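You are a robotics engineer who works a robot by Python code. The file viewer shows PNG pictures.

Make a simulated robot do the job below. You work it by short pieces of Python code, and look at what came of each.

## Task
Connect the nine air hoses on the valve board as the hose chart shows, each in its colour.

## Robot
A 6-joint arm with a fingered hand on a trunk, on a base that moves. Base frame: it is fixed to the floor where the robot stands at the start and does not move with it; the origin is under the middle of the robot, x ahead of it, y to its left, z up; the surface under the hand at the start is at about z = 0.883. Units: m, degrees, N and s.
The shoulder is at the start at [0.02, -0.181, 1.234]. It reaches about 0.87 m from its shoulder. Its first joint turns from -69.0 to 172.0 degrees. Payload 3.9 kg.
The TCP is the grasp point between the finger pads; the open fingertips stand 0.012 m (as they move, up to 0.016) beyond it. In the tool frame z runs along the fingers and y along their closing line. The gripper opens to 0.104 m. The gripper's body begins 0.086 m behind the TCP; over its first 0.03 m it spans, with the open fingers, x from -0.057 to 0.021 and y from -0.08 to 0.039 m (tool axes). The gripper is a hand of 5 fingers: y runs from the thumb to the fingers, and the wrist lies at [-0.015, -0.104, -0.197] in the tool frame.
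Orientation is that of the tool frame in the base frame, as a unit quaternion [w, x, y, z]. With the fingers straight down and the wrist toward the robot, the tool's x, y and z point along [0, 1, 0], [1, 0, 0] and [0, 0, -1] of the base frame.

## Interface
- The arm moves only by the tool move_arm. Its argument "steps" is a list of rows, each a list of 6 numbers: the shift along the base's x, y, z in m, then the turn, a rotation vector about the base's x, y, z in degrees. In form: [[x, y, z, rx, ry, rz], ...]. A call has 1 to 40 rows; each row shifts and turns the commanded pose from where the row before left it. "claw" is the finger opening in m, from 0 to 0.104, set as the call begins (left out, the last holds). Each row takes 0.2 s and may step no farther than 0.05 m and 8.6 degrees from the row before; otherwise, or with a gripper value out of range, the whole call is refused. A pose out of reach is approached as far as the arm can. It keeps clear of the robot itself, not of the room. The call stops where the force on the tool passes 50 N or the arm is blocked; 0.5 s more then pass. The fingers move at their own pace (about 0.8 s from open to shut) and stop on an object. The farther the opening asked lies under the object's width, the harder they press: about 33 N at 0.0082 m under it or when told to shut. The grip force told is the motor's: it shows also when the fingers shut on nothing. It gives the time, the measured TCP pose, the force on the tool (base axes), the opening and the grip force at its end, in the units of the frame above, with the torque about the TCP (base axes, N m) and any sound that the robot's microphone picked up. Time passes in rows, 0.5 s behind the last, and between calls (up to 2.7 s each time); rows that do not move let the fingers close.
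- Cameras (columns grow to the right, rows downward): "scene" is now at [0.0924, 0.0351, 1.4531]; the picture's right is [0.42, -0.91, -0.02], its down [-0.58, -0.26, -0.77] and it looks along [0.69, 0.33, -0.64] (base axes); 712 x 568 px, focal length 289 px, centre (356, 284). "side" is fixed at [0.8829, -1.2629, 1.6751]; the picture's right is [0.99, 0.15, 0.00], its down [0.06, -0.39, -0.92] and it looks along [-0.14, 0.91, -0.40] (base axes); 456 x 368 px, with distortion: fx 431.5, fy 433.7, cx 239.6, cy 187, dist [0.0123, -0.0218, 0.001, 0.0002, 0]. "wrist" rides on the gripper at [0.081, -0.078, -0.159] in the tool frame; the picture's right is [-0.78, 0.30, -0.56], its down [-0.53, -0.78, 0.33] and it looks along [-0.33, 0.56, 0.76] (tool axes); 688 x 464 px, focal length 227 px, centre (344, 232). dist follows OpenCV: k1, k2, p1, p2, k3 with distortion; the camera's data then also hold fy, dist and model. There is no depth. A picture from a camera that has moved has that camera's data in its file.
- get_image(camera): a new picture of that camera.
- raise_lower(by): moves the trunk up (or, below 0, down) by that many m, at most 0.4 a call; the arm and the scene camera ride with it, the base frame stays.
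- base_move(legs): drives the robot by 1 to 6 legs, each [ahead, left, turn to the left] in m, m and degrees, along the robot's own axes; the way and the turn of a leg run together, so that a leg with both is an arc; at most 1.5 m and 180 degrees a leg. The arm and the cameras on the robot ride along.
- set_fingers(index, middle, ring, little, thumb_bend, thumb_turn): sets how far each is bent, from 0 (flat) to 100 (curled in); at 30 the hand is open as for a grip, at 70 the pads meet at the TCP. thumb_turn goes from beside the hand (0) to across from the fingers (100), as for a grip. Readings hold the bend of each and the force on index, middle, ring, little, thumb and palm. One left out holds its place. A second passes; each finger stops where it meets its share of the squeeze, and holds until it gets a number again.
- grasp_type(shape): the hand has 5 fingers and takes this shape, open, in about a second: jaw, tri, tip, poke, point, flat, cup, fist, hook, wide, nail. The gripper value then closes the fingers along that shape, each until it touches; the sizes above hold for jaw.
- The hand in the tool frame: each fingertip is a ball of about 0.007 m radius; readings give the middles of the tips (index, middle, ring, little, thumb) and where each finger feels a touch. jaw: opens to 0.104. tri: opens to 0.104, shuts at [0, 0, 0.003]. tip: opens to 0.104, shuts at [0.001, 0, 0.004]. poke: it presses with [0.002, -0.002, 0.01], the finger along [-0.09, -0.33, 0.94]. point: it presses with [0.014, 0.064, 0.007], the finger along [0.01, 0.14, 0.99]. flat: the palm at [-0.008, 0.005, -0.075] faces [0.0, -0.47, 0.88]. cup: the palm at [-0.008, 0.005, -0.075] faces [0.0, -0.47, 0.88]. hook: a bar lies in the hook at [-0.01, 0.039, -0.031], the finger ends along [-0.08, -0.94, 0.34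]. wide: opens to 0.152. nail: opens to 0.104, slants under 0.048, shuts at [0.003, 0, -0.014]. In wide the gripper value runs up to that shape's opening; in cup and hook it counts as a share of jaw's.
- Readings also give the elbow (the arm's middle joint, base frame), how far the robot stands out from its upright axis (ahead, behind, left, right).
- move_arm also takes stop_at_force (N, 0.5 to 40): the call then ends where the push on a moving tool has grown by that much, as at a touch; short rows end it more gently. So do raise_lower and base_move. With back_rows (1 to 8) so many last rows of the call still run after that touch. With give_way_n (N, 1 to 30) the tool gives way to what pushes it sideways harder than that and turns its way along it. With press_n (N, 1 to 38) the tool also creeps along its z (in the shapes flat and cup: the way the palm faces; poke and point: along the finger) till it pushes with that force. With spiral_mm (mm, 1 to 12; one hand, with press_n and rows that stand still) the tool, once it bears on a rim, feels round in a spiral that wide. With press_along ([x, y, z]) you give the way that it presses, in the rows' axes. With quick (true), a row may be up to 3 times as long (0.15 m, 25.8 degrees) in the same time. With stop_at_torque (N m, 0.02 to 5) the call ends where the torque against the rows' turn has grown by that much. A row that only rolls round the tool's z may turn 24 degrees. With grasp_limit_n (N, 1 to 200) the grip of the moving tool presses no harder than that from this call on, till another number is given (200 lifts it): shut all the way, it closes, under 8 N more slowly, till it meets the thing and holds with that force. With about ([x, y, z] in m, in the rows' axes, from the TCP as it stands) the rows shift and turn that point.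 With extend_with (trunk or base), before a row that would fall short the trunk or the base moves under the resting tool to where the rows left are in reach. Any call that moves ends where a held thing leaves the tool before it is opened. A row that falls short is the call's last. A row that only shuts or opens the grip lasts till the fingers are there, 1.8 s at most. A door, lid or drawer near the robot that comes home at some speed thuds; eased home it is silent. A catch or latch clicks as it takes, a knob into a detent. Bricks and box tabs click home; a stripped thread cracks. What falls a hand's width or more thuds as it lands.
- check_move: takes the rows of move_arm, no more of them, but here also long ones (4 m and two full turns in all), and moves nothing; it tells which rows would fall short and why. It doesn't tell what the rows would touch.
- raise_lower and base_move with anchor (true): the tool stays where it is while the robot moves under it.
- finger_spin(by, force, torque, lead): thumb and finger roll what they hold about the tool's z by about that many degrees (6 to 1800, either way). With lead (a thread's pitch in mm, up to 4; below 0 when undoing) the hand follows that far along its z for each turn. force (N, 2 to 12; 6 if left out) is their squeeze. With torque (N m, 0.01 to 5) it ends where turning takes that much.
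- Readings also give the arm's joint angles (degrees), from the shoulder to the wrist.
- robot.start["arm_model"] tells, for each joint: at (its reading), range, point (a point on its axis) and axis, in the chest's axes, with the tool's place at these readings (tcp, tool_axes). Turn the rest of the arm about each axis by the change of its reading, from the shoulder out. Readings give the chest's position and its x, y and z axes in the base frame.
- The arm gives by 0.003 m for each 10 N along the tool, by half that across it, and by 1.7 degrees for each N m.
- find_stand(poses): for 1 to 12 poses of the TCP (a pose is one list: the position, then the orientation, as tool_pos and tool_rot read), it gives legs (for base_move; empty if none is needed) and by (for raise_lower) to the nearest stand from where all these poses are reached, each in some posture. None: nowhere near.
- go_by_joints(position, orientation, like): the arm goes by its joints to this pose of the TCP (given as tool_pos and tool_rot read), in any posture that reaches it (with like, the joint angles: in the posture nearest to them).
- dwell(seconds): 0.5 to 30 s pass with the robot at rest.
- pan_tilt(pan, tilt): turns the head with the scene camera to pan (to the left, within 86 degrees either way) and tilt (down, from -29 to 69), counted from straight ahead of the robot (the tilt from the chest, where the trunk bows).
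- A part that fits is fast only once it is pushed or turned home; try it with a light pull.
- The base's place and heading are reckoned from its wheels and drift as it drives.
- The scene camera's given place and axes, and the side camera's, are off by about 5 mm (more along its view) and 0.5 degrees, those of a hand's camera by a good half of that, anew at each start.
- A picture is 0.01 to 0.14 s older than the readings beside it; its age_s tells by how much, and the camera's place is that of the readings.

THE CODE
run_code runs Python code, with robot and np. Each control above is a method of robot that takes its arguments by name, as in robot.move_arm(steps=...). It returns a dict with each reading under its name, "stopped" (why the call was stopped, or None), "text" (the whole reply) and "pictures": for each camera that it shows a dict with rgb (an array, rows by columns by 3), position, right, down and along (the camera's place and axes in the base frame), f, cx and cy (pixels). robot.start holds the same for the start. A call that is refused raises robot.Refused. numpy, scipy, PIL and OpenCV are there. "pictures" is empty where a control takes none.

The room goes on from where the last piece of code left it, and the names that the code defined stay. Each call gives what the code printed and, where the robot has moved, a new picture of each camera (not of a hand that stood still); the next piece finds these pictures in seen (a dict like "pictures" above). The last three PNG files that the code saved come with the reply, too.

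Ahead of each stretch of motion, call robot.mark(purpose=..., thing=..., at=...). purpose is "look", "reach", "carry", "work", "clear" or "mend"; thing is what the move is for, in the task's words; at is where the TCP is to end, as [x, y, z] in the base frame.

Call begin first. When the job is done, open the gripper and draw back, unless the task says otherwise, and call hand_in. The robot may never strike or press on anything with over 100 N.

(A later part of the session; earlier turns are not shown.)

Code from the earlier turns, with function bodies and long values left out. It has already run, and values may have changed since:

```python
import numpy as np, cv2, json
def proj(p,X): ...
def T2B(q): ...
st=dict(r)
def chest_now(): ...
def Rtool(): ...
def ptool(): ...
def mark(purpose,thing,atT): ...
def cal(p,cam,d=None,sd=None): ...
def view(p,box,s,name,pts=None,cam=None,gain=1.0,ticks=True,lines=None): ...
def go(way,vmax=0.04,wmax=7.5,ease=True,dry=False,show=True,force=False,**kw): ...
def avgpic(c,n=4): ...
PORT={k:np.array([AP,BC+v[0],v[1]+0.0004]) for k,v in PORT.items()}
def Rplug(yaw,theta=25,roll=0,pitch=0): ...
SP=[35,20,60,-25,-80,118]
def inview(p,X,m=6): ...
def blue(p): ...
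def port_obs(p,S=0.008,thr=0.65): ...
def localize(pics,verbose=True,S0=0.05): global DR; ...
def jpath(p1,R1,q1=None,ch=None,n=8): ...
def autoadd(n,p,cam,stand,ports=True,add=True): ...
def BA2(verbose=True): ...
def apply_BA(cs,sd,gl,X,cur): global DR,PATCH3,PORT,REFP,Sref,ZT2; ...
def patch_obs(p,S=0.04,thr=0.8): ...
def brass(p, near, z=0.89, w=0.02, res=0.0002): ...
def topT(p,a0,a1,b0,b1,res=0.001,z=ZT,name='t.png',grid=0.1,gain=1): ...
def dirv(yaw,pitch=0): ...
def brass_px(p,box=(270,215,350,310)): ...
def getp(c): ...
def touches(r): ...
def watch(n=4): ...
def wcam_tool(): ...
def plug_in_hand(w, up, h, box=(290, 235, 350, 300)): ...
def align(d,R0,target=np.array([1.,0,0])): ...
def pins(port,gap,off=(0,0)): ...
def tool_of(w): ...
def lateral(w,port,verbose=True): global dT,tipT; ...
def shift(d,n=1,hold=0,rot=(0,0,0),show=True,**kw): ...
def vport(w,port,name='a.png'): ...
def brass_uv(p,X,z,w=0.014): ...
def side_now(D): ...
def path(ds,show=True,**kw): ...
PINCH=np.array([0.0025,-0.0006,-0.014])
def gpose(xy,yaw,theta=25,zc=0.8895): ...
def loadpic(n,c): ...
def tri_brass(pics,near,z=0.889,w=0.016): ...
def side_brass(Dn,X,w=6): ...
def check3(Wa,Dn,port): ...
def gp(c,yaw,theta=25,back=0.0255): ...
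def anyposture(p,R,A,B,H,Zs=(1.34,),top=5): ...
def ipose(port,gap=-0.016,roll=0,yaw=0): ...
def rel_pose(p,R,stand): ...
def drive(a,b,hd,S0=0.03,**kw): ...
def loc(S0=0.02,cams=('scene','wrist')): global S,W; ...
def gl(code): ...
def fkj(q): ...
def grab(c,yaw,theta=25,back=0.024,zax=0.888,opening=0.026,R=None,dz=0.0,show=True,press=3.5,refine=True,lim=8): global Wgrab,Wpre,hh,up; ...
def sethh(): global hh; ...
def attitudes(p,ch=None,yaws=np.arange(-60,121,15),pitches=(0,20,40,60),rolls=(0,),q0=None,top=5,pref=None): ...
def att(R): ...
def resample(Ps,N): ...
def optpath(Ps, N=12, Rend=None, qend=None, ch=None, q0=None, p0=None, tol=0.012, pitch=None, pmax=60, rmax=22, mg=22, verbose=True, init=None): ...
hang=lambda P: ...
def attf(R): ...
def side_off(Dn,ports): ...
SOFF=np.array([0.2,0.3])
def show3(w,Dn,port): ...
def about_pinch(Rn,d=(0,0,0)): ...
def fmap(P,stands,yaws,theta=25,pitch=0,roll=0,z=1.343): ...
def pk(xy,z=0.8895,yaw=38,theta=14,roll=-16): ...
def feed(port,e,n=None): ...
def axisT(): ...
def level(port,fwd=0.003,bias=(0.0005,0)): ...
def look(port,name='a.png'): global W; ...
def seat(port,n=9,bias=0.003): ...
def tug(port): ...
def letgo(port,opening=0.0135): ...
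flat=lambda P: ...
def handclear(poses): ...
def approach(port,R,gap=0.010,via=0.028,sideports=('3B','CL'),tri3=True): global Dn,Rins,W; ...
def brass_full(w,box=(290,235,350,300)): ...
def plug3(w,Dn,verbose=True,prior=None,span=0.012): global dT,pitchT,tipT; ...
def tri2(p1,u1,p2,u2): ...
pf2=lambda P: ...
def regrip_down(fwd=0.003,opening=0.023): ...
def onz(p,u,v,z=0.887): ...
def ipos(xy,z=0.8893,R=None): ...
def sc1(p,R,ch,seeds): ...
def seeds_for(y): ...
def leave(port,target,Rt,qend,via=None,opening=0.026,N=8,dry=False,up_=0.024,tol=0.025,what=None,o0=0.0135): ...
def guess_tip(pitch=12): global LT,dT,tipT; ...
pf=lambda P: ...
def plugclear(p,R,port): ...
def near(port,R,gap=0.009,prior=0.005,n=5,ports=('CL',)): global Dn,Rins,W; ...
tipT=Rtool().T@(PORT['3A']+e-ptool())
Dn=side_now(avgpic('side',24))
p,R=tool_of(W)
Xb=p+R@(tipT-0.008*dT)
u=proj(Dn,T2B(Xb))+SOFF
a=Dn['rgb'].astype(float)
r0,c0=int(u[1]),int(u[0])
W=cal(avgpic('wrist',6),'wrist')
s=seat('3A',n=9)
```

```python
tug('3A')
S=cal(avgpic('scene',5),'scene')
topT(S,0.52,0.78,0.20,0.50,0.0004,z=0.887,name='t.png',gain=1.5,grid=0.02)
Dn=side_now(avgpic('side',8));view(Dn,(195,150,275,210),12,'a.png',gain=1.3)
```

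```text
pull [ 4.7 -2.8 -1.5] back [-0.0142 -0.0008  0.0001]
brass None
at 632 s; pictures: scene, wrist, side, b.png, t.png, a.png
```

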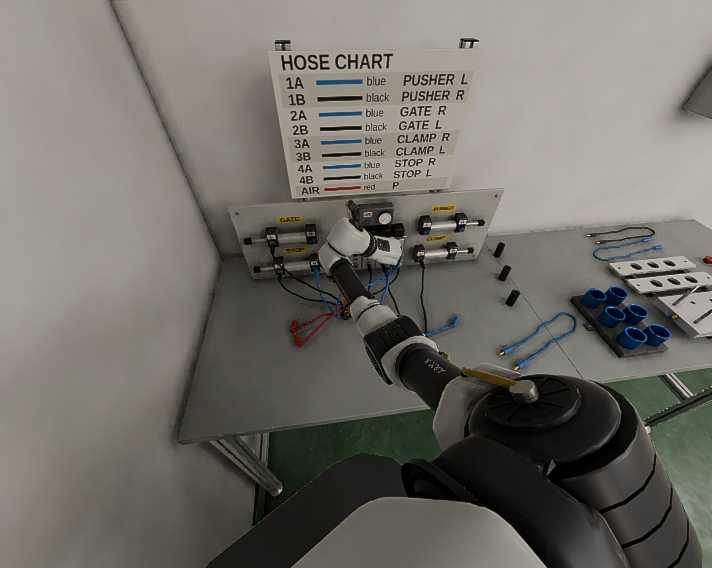

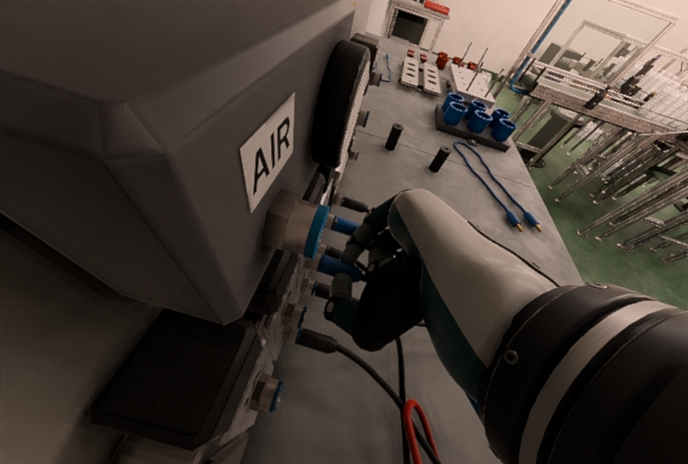

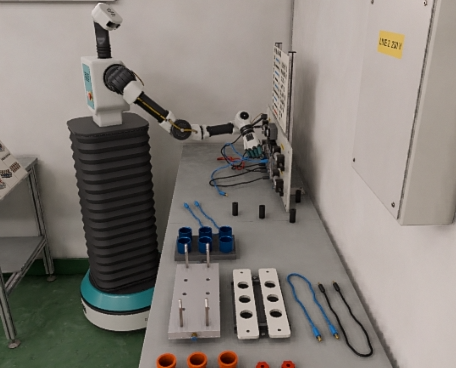

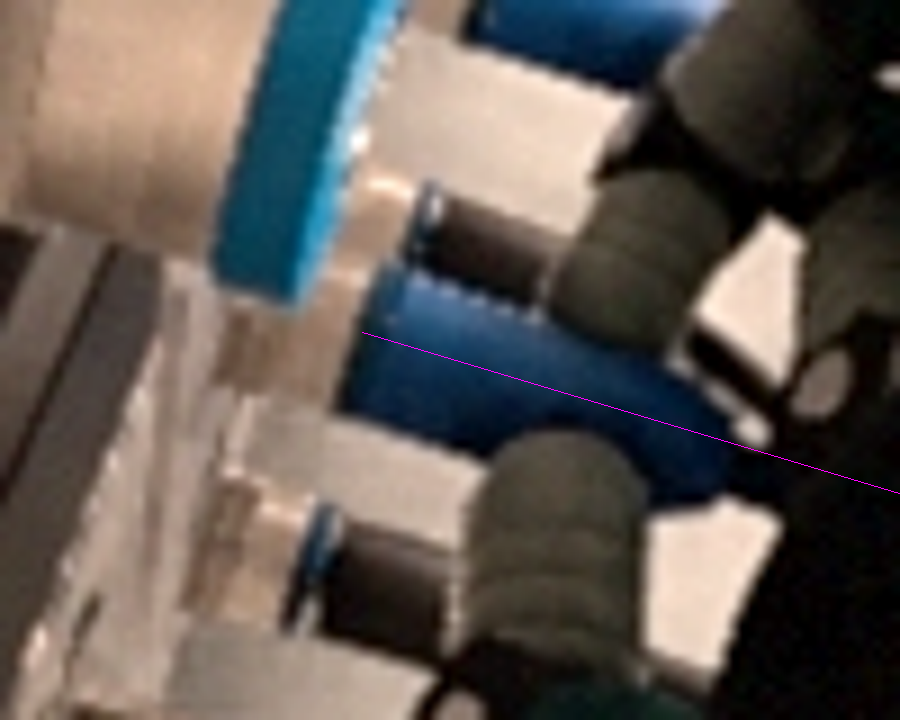

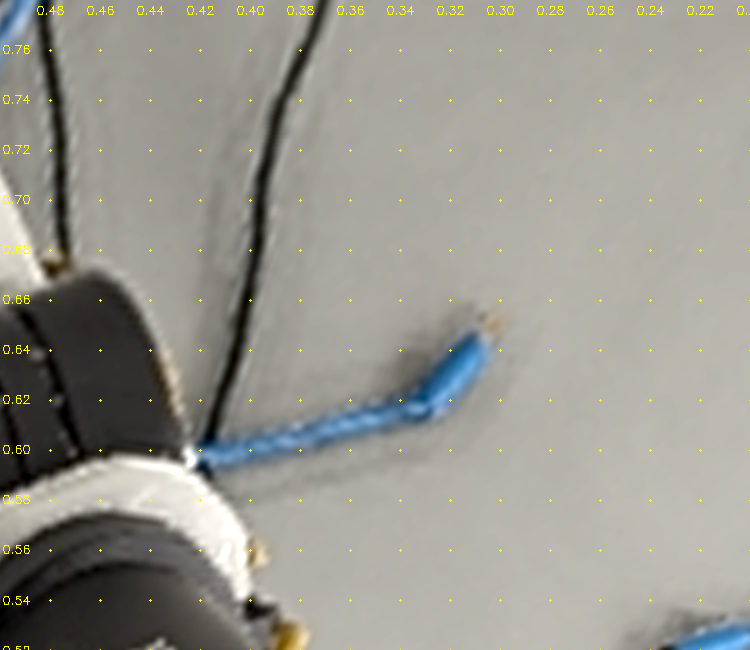

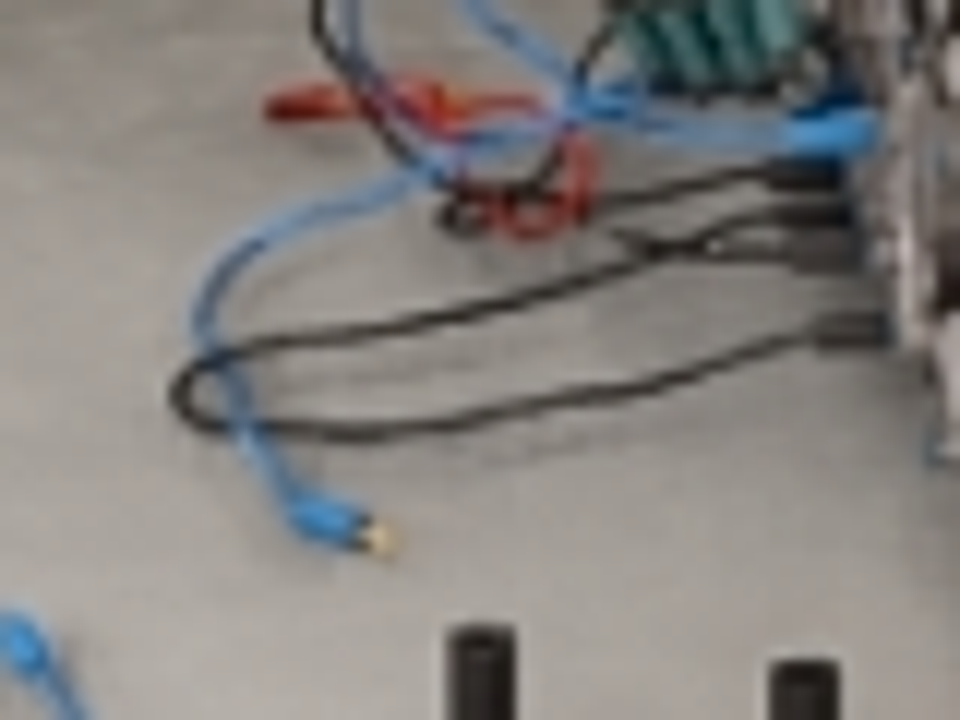

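```python
ch=chest_now();c=np.array([0.651,0.303])
for y in (-44,-38,-32):
    p,R=gp(c,y,back=0.027);print(y,sc1(p,R,ch,seeds_for(y)))
for ro,pi_ in ((0,0),(8,0),(-8,0),(0,5)):
    for y in (0,6):
        R=Rplug(y,roll=ro,pitch=pi_);p=PORT['CR']+[-0.018+0.012,0,0]-R@PINCH;print('CR',ro,pi_,y,sc1(p,R,ch,[SP]))
Rt=Rplug(-38);tg=gp(c,-38,back=0.027)[0]+[0,0,0.04];qe=sc1(tg,Rt,ch,seeds_for(-38))[1]
leave('3A',tg,Rt,qe,via=[ptool()+[-0.06,-0.01,0.055],np.array([0.68,0.38,0.99])],N=10,dry=True)
```

```text
-44 (np.float64(5.831219667033935), array([   6.7132,   31.1764,   76.4549,   -5.9736, -109.1688,  157.6609]))
-38 (np.float64(8.42770142112856), array([   2.812 ,   32.2353,   80.6392,   -6.0428, -106.5723,  154.4695]))
-32 (np.float64(11.444753210106356), array([  -1.1175,   33.5731,   84.4686,   -5.764 , -103.5552,  151.5958]))
CR 0 0 0 (np.float64(12.00574394946328), array([ 37.1504,  37.578 ,  32.0057, -12.7565, -57.5159, 110.7275]))
CR 0 0 6 (np.float64(18.052883739157693), array([ 32.5123,  39.2258,  38.0529,  -7.6938, -56.0441, 105.3117]))
CR 8 0 0 (np.float64(13.076435433832359), array([ 37.7714,  39.8528,  33.0764,  -1.5377, -58.446 , 105.9929]))
CR 8 0 6 (np.float64(17.451738647305156), array([ 34.2417,  41.3841,  37.4517,   3.3608, -57.0661, 100.1348]))
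CR -8 0 0 (np.float64(8.44943032721202), array([ 37.6458,  35.3916,  28.4494, -24.7865, -56.0932, 116.1097]))
CR -8 0 6 (np.float64(16.235284782729032), array([ 31.9557,  37.0513,  36.2353, -19.5662, -54.6139, 110.7716]))
CR 0 5 0 (np.float64(18.603088362767195), array([ 31.2668,  38.24  ,  38.6031, -12.0344, -56.0892, 116.0825]))
CR 0 5 6 (np.float64(23.25328016891544), array([ 27.2641,  39.9913,  43.2533,  -7.1916, -53.6034, 110.9578]))
[0.799 0.486 1.013] [-1  2 -6] [ 31  17  71 -35 -94 112] off 0.008 clr 0.13
[0.777 0.476 1.022] [ 3  4 -7] [ 24  19  83 -33 -94 110] off 0.015 clr 0.13
[0.752 0.457 1.018] [ 6  4 -9] [ 17  22  91 -31 -94 108] off 0.006 clr 0.14
[0.729 0.435 1.011] [  8   4 -11] [  9  26  97 -29 -94 109] off 0.003 clr 0.16
[0.71  0.413 1.001] [  9   3 -12] [  3  30 101 -26 -94 112] off 0.003 clr 0.18
[0.694 0.391 0.989] [  8   3 -12] [ -2  33 102 -23 -94 117] off 0.007 clr 0.2
[0.682 0.372 0.971] [  3   4 -10] [ -5  35 102 -19 -94 124] off 0.012 clr 0.21
[0.671 0.352 0.948] [-5  4 -6] [ -6  36  99 -14 -97 132] off 0.015 clr 0.21
[0.658 0.333 0.927] [-19   3  -1] [  -3   36   94   -8 -102  143] off 0.015 clr 0.21
[0.632 0.317 0.915] [-38   0   0] [   2   36   88   -2 -113  154] off 0.0 clr 0.21
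rows 14 err 0.0 qmin [  -6.   15.   54.  -36. -113.  109.] qmax [ 39.  36. 102.  -2. -89. 154.] qend [   2.   36.   88.   -2. -113.  154.] step 16.0 elbow minz 1.05 wrist max a,b 0.737 0.617
    hand a<=0.831 (end 0.660) z>=0.925 b<=0.565 | cam a<=0.854
at 632 s; pictures: scene, wrist, side
```

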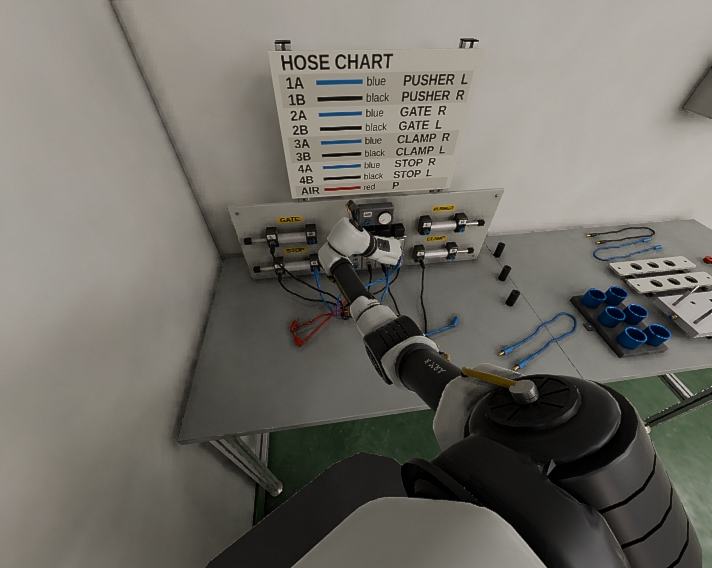

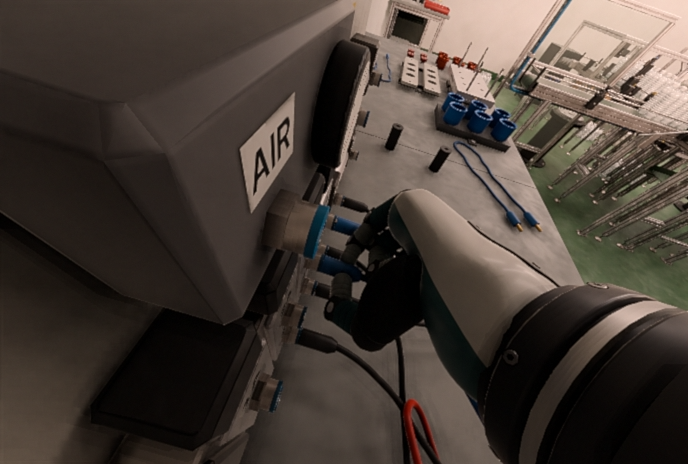

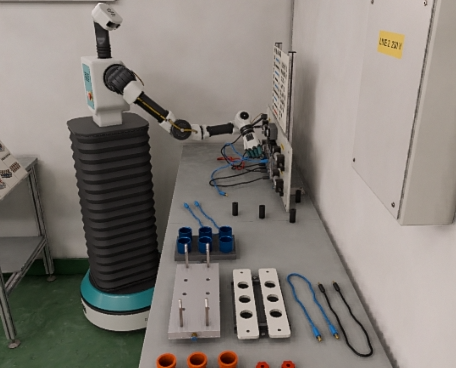

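```python
tg=gp(c,-38,back=0.027)[0]+[0,0,0.028];qe=sc1(tg,Rt,ch,seeds_for(-38))[1]
leave('3A',tg,Rt,qe,via=[ptool()+[-0.06,-0.005,0.06],np.array([0.68,0.38,0.99])],N=10,what=('second plug of the blue hose',gp(c,-38)[0]),up_=0.028)
W=cal(avgpic('wrist',2),'wrist');c,ang,sz=brass(W,c,z=0.887,w=0.018);print(c,ang-180,sz)
topT(W,0.57,0.71,0.25,0.42,0.0002,z=0.887,name='t2.png',gain=1.6,grid=0.02)
```

```text
rows 14 err 0.0 qmin [  -5.   15.   53.  -36. -111.  108.] qmax [ 39.  35. 101.  -4. -89. 154.] qend [   2.   35.   86.   -4. -111.  154.] step 15.0 elbow minz 1.049 wrist max a,b 0.737 0.618
    hand a<=0.832 (end 0.660) z>=0.913 b<=0.565 | cam a<=0.854
open 0.0128 [0.3, 0.0, 0.0, 0.1, 0.1, 0.1] [-0.8  0.2 -0.2]
t 637.1 stop None T [0.6335 0.3166 0.9036] F [-0.2429  0.2665 -1.3   ] M [-0.0097  0.0024  0.04  ] gap 0.0261 gf 0.1 ff [0.1, 0.0, 0.0, 0.0, 0.0, 0.1] q [2.6, 34.6, 0.0, 85.4, -4.0, -111.0, 153.9]
{"joints allow a turn about the tool's z of": [20.0, -120.0]}
[0.6477 0.3071] -44.37694995457599 [0.005  0.0132]
at 637 s; pictures: scene, wrist, side, t2.png
```

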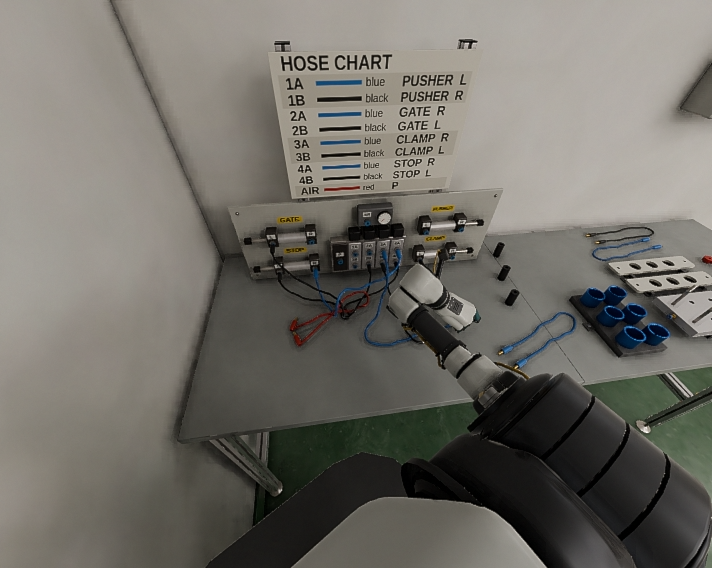

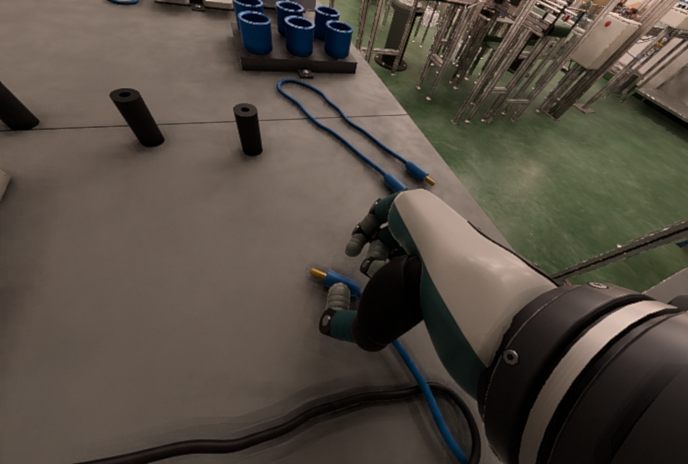

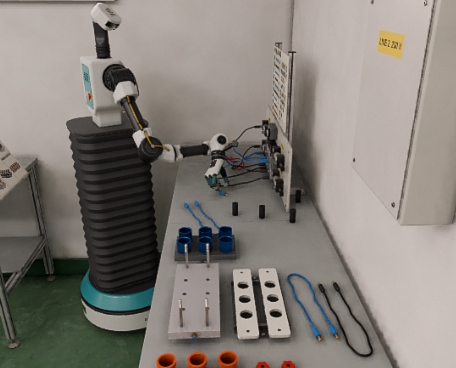

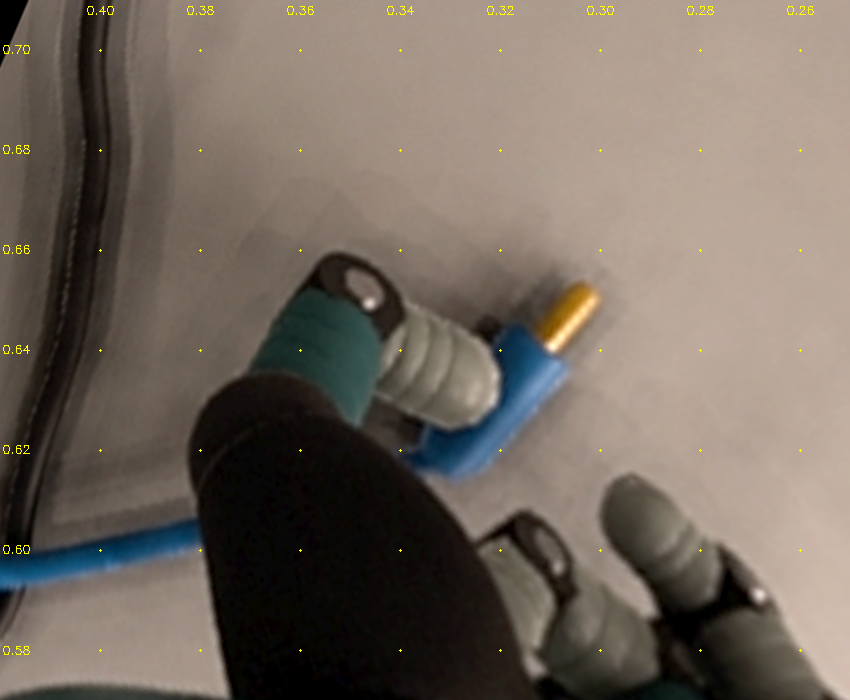

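```python
grab(c,-41,back=0.026,zax=0.887)
```

```text
refined [0.6474 0.3068] -44.2 [0.0051 0.0135] shift [-0.0003 -0.0003]
t 639.0 stop None T [0.6314 0.32   0.8739] F [ 0.171  -0.9699  1.1   ] M [ 0.0195 -0.0461  0.01  ] gap 0.0262 gf 0.0 ff [0.4, 0.0, 0.1, 0.0, 1.7, 0.0] q [5.0, 31.0, 0.0, 78.6, -7.2, -108.2, 155.7]
{'touch': [[-0.0026, 0.0153, -0.0075], None, None, None, [-0.0019, -0.0221, -0.0079]], "joints allow a turn about the tool's z of": [20.0, -150.0]}
t 640.2 stop None T [0.6311 0.3199 0.8738] F [-0.0981  0.8488  3.5   ] M [ 0.0558 -0.0242  0.01  ] gap 0.0095 gf 8.0 ff [2.7, 0.1, 0.0, 0.0, 4.8, 0.1] q [4.9, 31.0, 0.0, 78.5, -7.1, -108.1, 155.8]
{'mean force': [0.28, 0.28, 3.62], 'touch': [[0.0029, 0.0056, -0.0118], None, None, None, [-0.0005, -0.0128, -0.0113]], "joints allow a turn about the tool's z of": [20.0, -150.0]}
tips [[0.6229 0.3135 0.8868]
 [0.6382 0.3335 0.8876]] [[0.6256, 0.3173, 0.8858], None, None, None, [0.6355, 0.333, 0.8837]]
hh 0.0112 (array([312.4, 263.3]), np.float64(18.0), array([ 5.5, 17.2]))
at 640 s; pictures: scene, wrist, side, a.png
```

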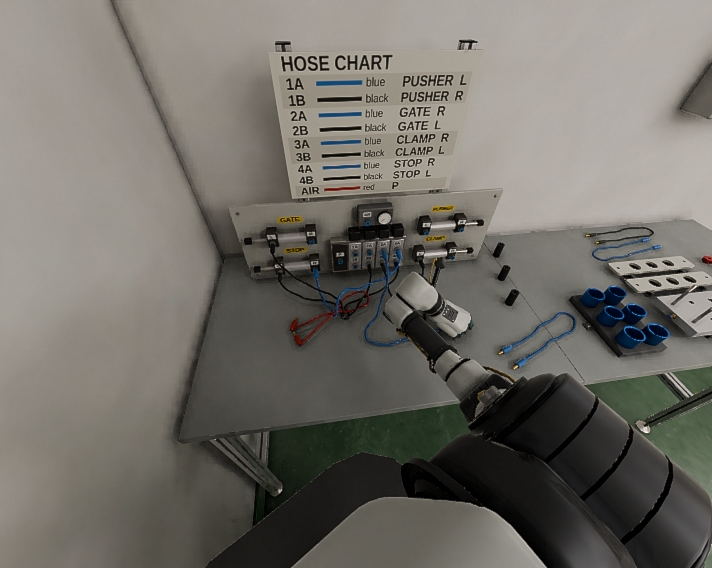

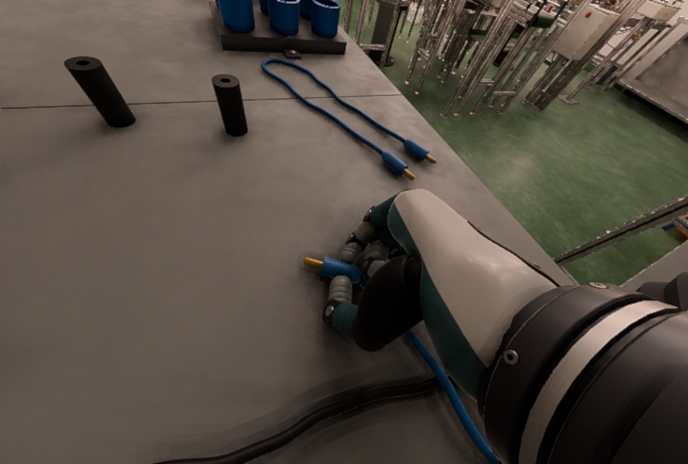

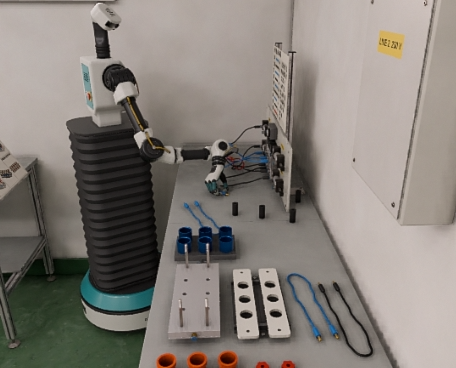

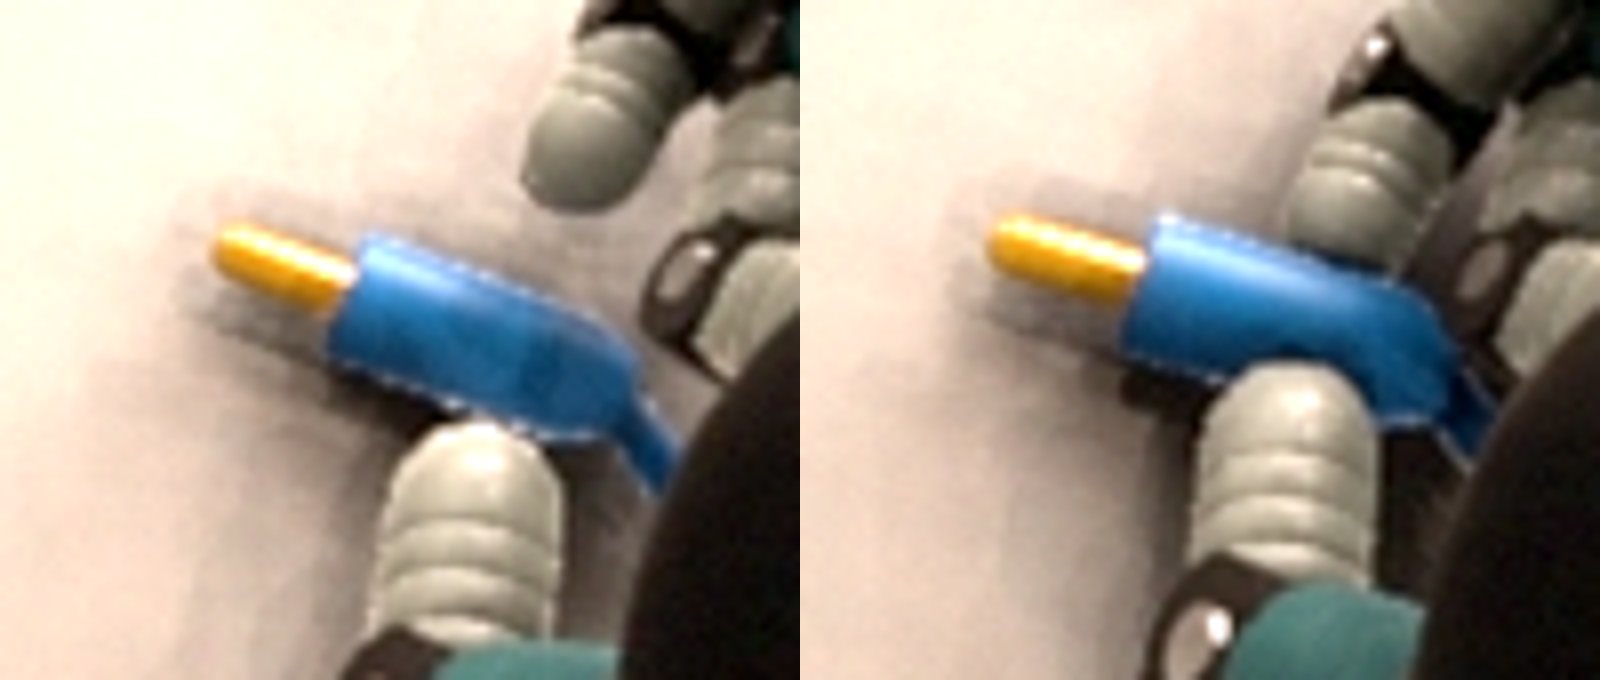

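```python
r=path([[0,0,0],[0,0,0.001],[0,0,0.002]]);guess_tip(2)
Rins=Rplug(-2,roll=2,pitch=0);pre=pins('CR',0.018)
mark('carry','blue hose to CLAMP R',pins('CR',-0.016))
wayC=[(ptool()+[0.006,-0.003,0.016],Rplug(-38),0.009),(np.array([0.70,0.285,0.925]),Rplug(-18)),(pins('CR',0.04),Rplug(-4,roll=2)),(pre,Rins)]
go(wayC,vmax=0.025)
W=getp('wrist');Dn=side_now(avgpic('side',6));sethh();print(brass_px(W,(295,232,350,290)))
e0=lateral(W,'CR');x=plug3(W,Dn,prior=0.002);e=x-PORT['CR'];print(e*1000,side_off(Dn,('CL',)));show3(W,Dn,'CR')
```

```text
t 641.3 stop None T [0.6301 0.3211 0.8739] F [-0.6064  0.0477  0.4   ] M [-0.0218 -0.0049  0.01  ] gap 0.0075 gf 3.4 ff [6.4, 0.1, 0.1, 0.0, 5.7, 0.0] q [4.8, 31.0, 0.0, 78.8, -7.1, -108.4, 155.7]
{'touch': [[0.003, 0.0062, -0.0131], None, None, None, [0.0028, -0.0075, -0.0152]], "joints allow a turn about the tool's z of": [20.0, -150.0]}
hh 0.014 L 0.0343 skew 1.7
rows 11 err 0.0 qmin [   4.   31.   55.   -7. -108.  116.] qmax [ 20.  43.  81.   0. -69. 155.] qend [ 20.  42.  55.  -2. -69. 116.] step 7.0 elbow minz 1.061 wrist max a,b 0.7 0.464
    hand a<=0.800 (end 0.800) z>=0.887 b<=0.426 | cam a<=0.818
t 644.8 stop None T [0.7936 0.2552 0.9256] F [ 0.267  -0.1694  0.    ] M [ 0.0048  0.0194 -0.02  ] gap 0.0085 gf 3.8 ff [4.5, 0.0, 0.1, 0.1, 4.6, 0.0] q [19.1, 42.1, 0.0, 57.3, -1.2, -70.5, 115.8]
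{'touch': [[0.0035, 0.0054, -0.0141], None, None, None, [0.0032, -0.0069, -0.0156]], "joints allow a turn about the tool's z of": [30.0, -80.0]}
(array([313.3, 261.5]), np.float64(16.8), array([ 6.2, 17.2]))
tip-port mm [-17.1   2.7   1.6] yaw,pitch [ 1.9 -0.2] tipT [ 0.0336 -0.0058 -0.0006] [ 6.2 17.2]
brass(tool) [ 0.0247 -0.0041 -0.0023] L 0.025 q 12.4 in-hand pitch -3.8 world yaw,pitch [ 2.8 -3.9]
[-18.4649   1.7977  -1.1969] [0.31]
at 645 s; pictures: scene, wrist, side, a.png
```

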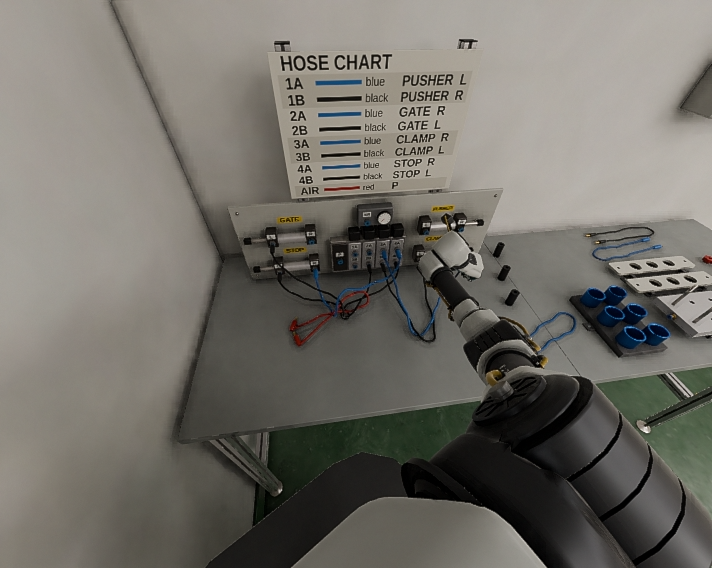

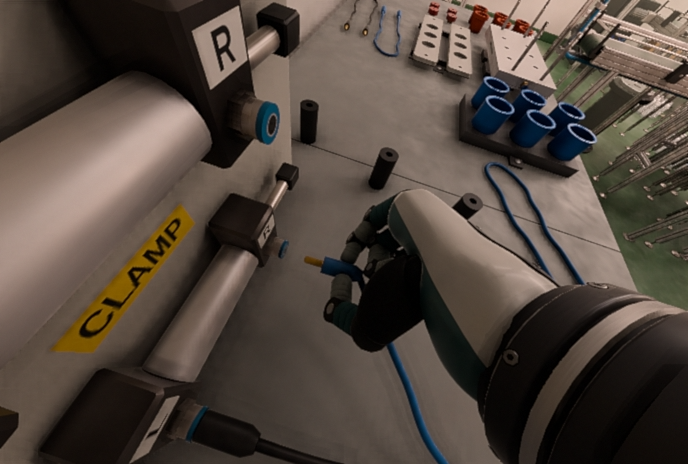

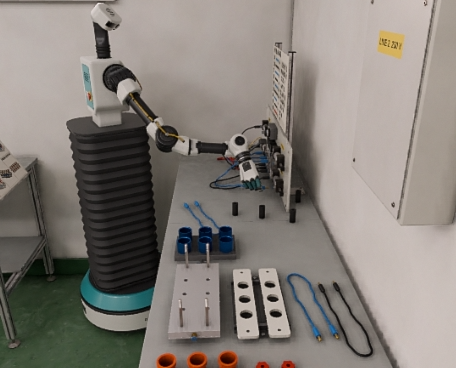

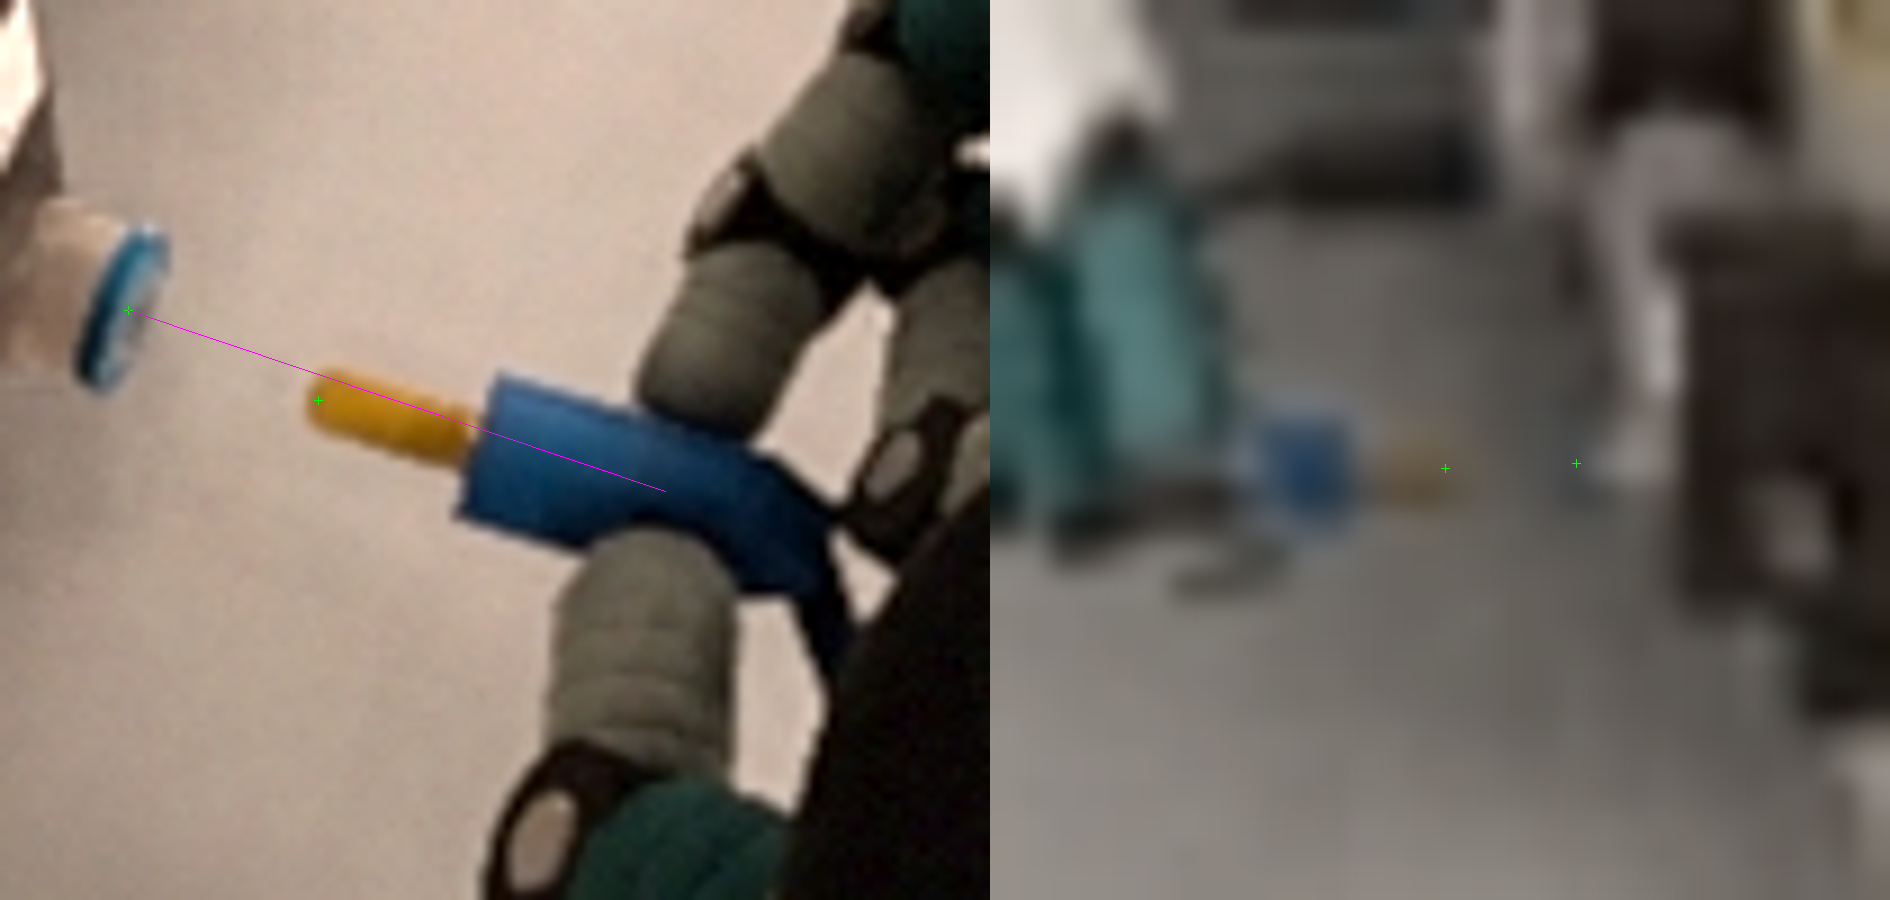

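```python
e=np.array([-0.018,0.0022,-0.0002]);tipT=Rtool().T@(PORT['CR']+e-ptool())
mark('work','blue hose plug into CLAMP R',pins('CR',-0.016))
r=path([[0.004,-e[1]/2,-e[2]/2]]*2+[[0.003,0,0]],show=False)
W=getp('wrist');x0=tipT.copy();e2=lateral(W,'CR');tipT=x0;e=np.array([e2[0]-0.001,e2[1]-0.0005,e2[2]-0.0015]);print(e*1000)
x=feed('CR',e,n=10);look('CR');print(st['finger forces'],st.get('touch'))
```

```text
tip-port mm [-6.   0.1  2.2] yaw,pitch [ 1.9 -0.2] tipT [ 0.0335 -0.0057 -0.0006] [ 6.1 17.3]
[-7.0163 -0.3577  0.6989]
feed: stop True tip-port [ 3.9 -0.3 -1.3] F [-1.8 -0.8  0.1]
brass (array([316.7, 262.3]), np.float64(18.2), array([ 5.8, 12.1]))
[5.1, 0.0, 0.0, 0.1, 5.5, 0.0] [[0.0027, 0.0049, -0.0138], None, None, None, [0.0032, -0.0078, -0.015]]
at 648 s; pictures: scene, wrist, side, a.png
```

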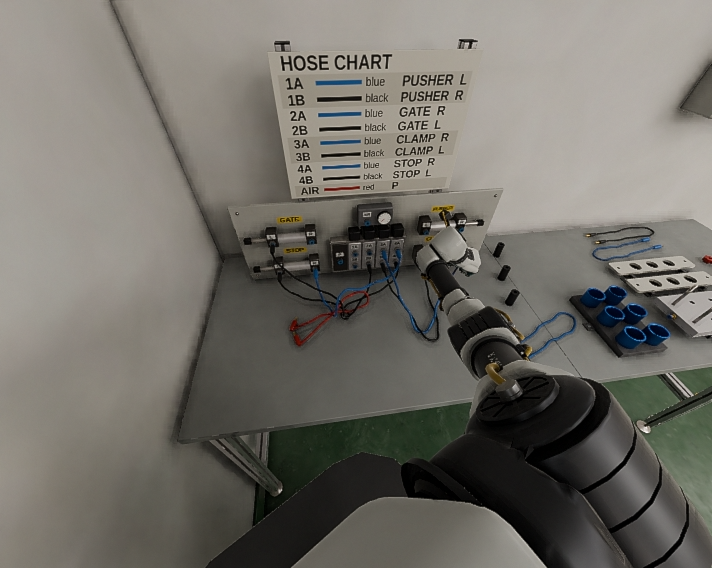

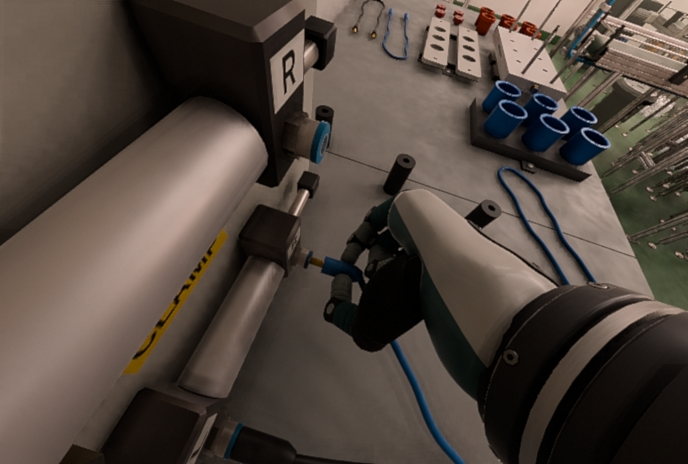

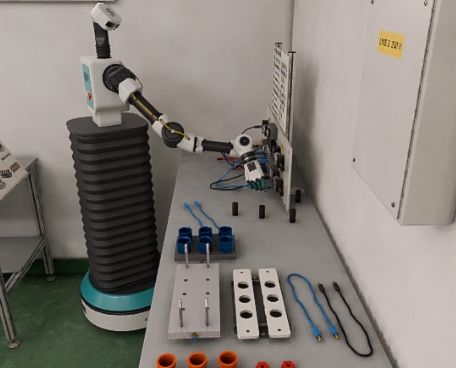

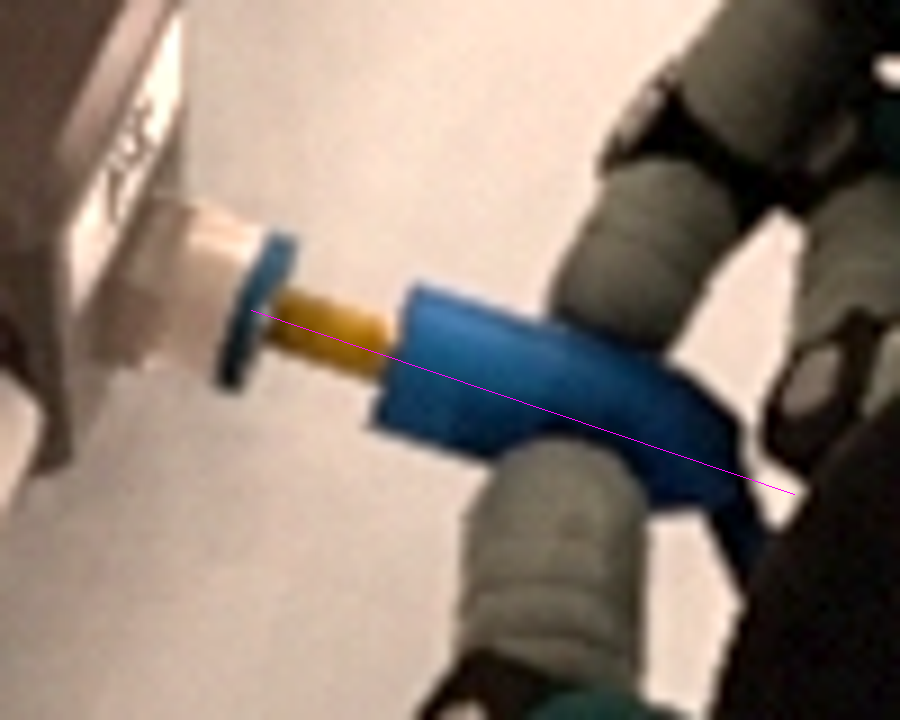

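```python
s=seat('CR',n=10);print(s,(ptool()+Rtool()@axisT()-PORT['CR'])*1000)
if s: tug('CR')
```

```text
grip [9.8, 0.0, 0.0, 0.1, 10.0, 0.1] [[0.0023, 0.0047, -0.0145], None, None, None, [0.0034, -0.0083, -0.0141]] [-2.2 -0.5  0. ]
t 651.4 stop None T [0.8249 0.2526 0.9237] F [-22.8743   2.4936   1.9   ] M [ 0.0052 -0.3104 -0.03  ] gap 0.0071 gf 22.3 ff [21.2, 0.1, 0.0, 0.1, 25.1, 0.1] q [35.4, 38.1, 0.0, 34.8, -9.7, -60.8, 111.7]
{'touch': [[0.0019, 0.005, -0.0139], None, None, None, [-0.0004, -0.0079, -0.0152]], "joints allow a turn about the tool's z of": [10.0, -70.0]}
brass (array([325.8, 266. ]), np.float64(21.9), array([5.2, 5.8]))
False [-21.0799  -2.6562  -0.6462]
at 651 s; pictures: scene, wrist, side, a.png
```

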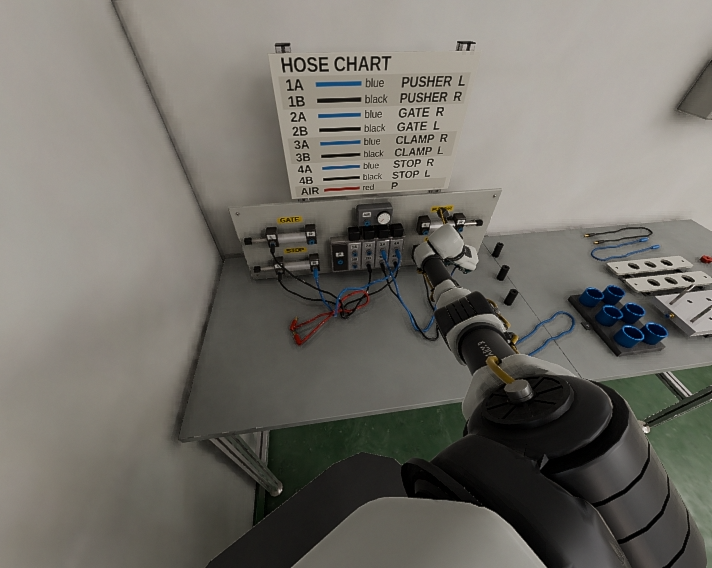

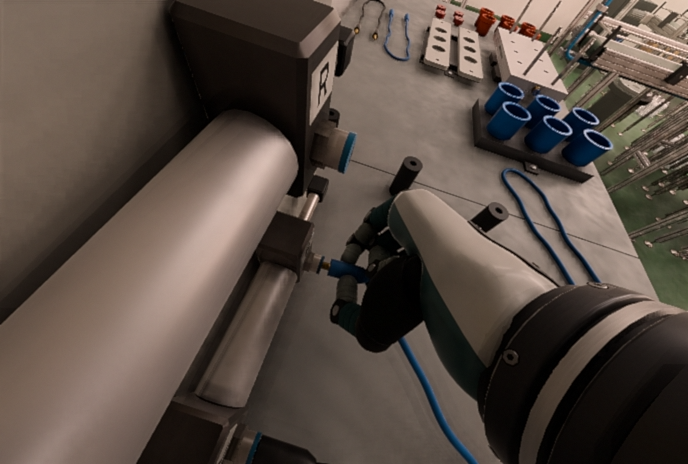

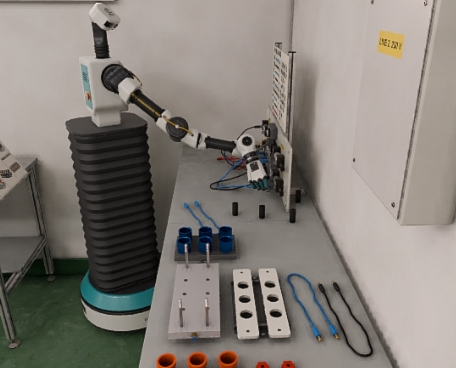

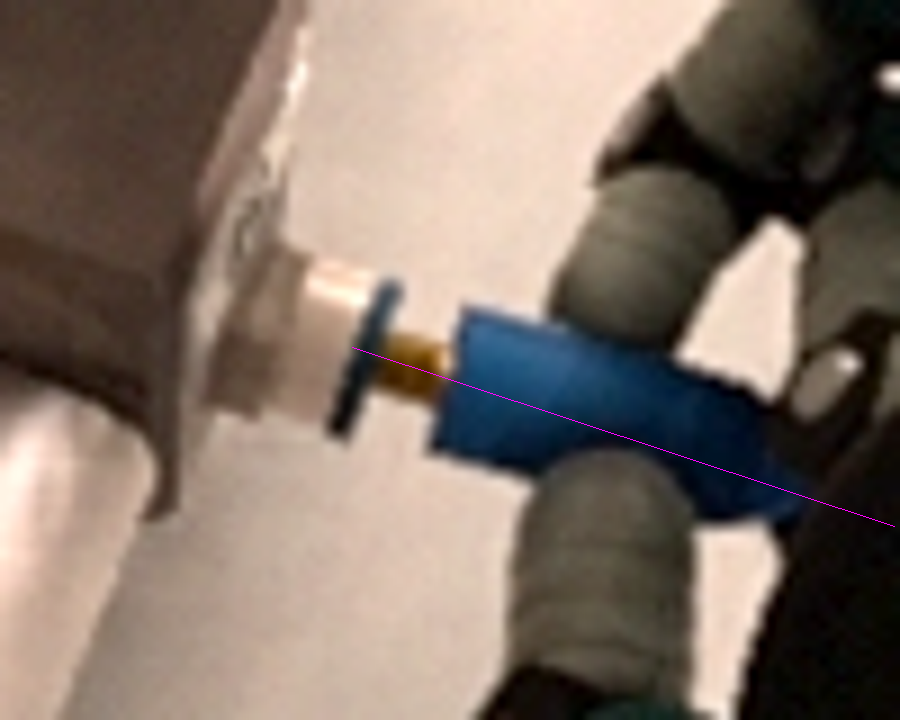

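```python
r=path([[0,0.0012,0.0002]]*4+[[0.0008,0.0004,0]]*2,stop_at_force=10);look('CR');print((ptool()+Rtool()@axisT()-PORT['CR'])*1000)
```

```text
t 652.9 stop None T [0.8297 0.2557 0.9257] F [-14.8852  -5.1605   1.2   ] M [ 0.0536 -0.1576 -0.07  ] gap 0.0065 gf 22.1 ff [24.6, 0.1, 0.1, 0.0, 18.5, 0.0] q [36.2, 37.7, 0.0, 34.5, -10.4, -61.2, 111.8]
{'touch': [[0.0036, 0.0059, -0.0129], None, None, None, [0.0006, -0.007, -0.0161]], "joints allow a turn about the tool's z of": [10.0, -70.0], 'heard': 'snap'}
brass None
[-16.2664   0.5404   1.3564]
at 653 s; pictures: scene, wrist, side, a.png
```

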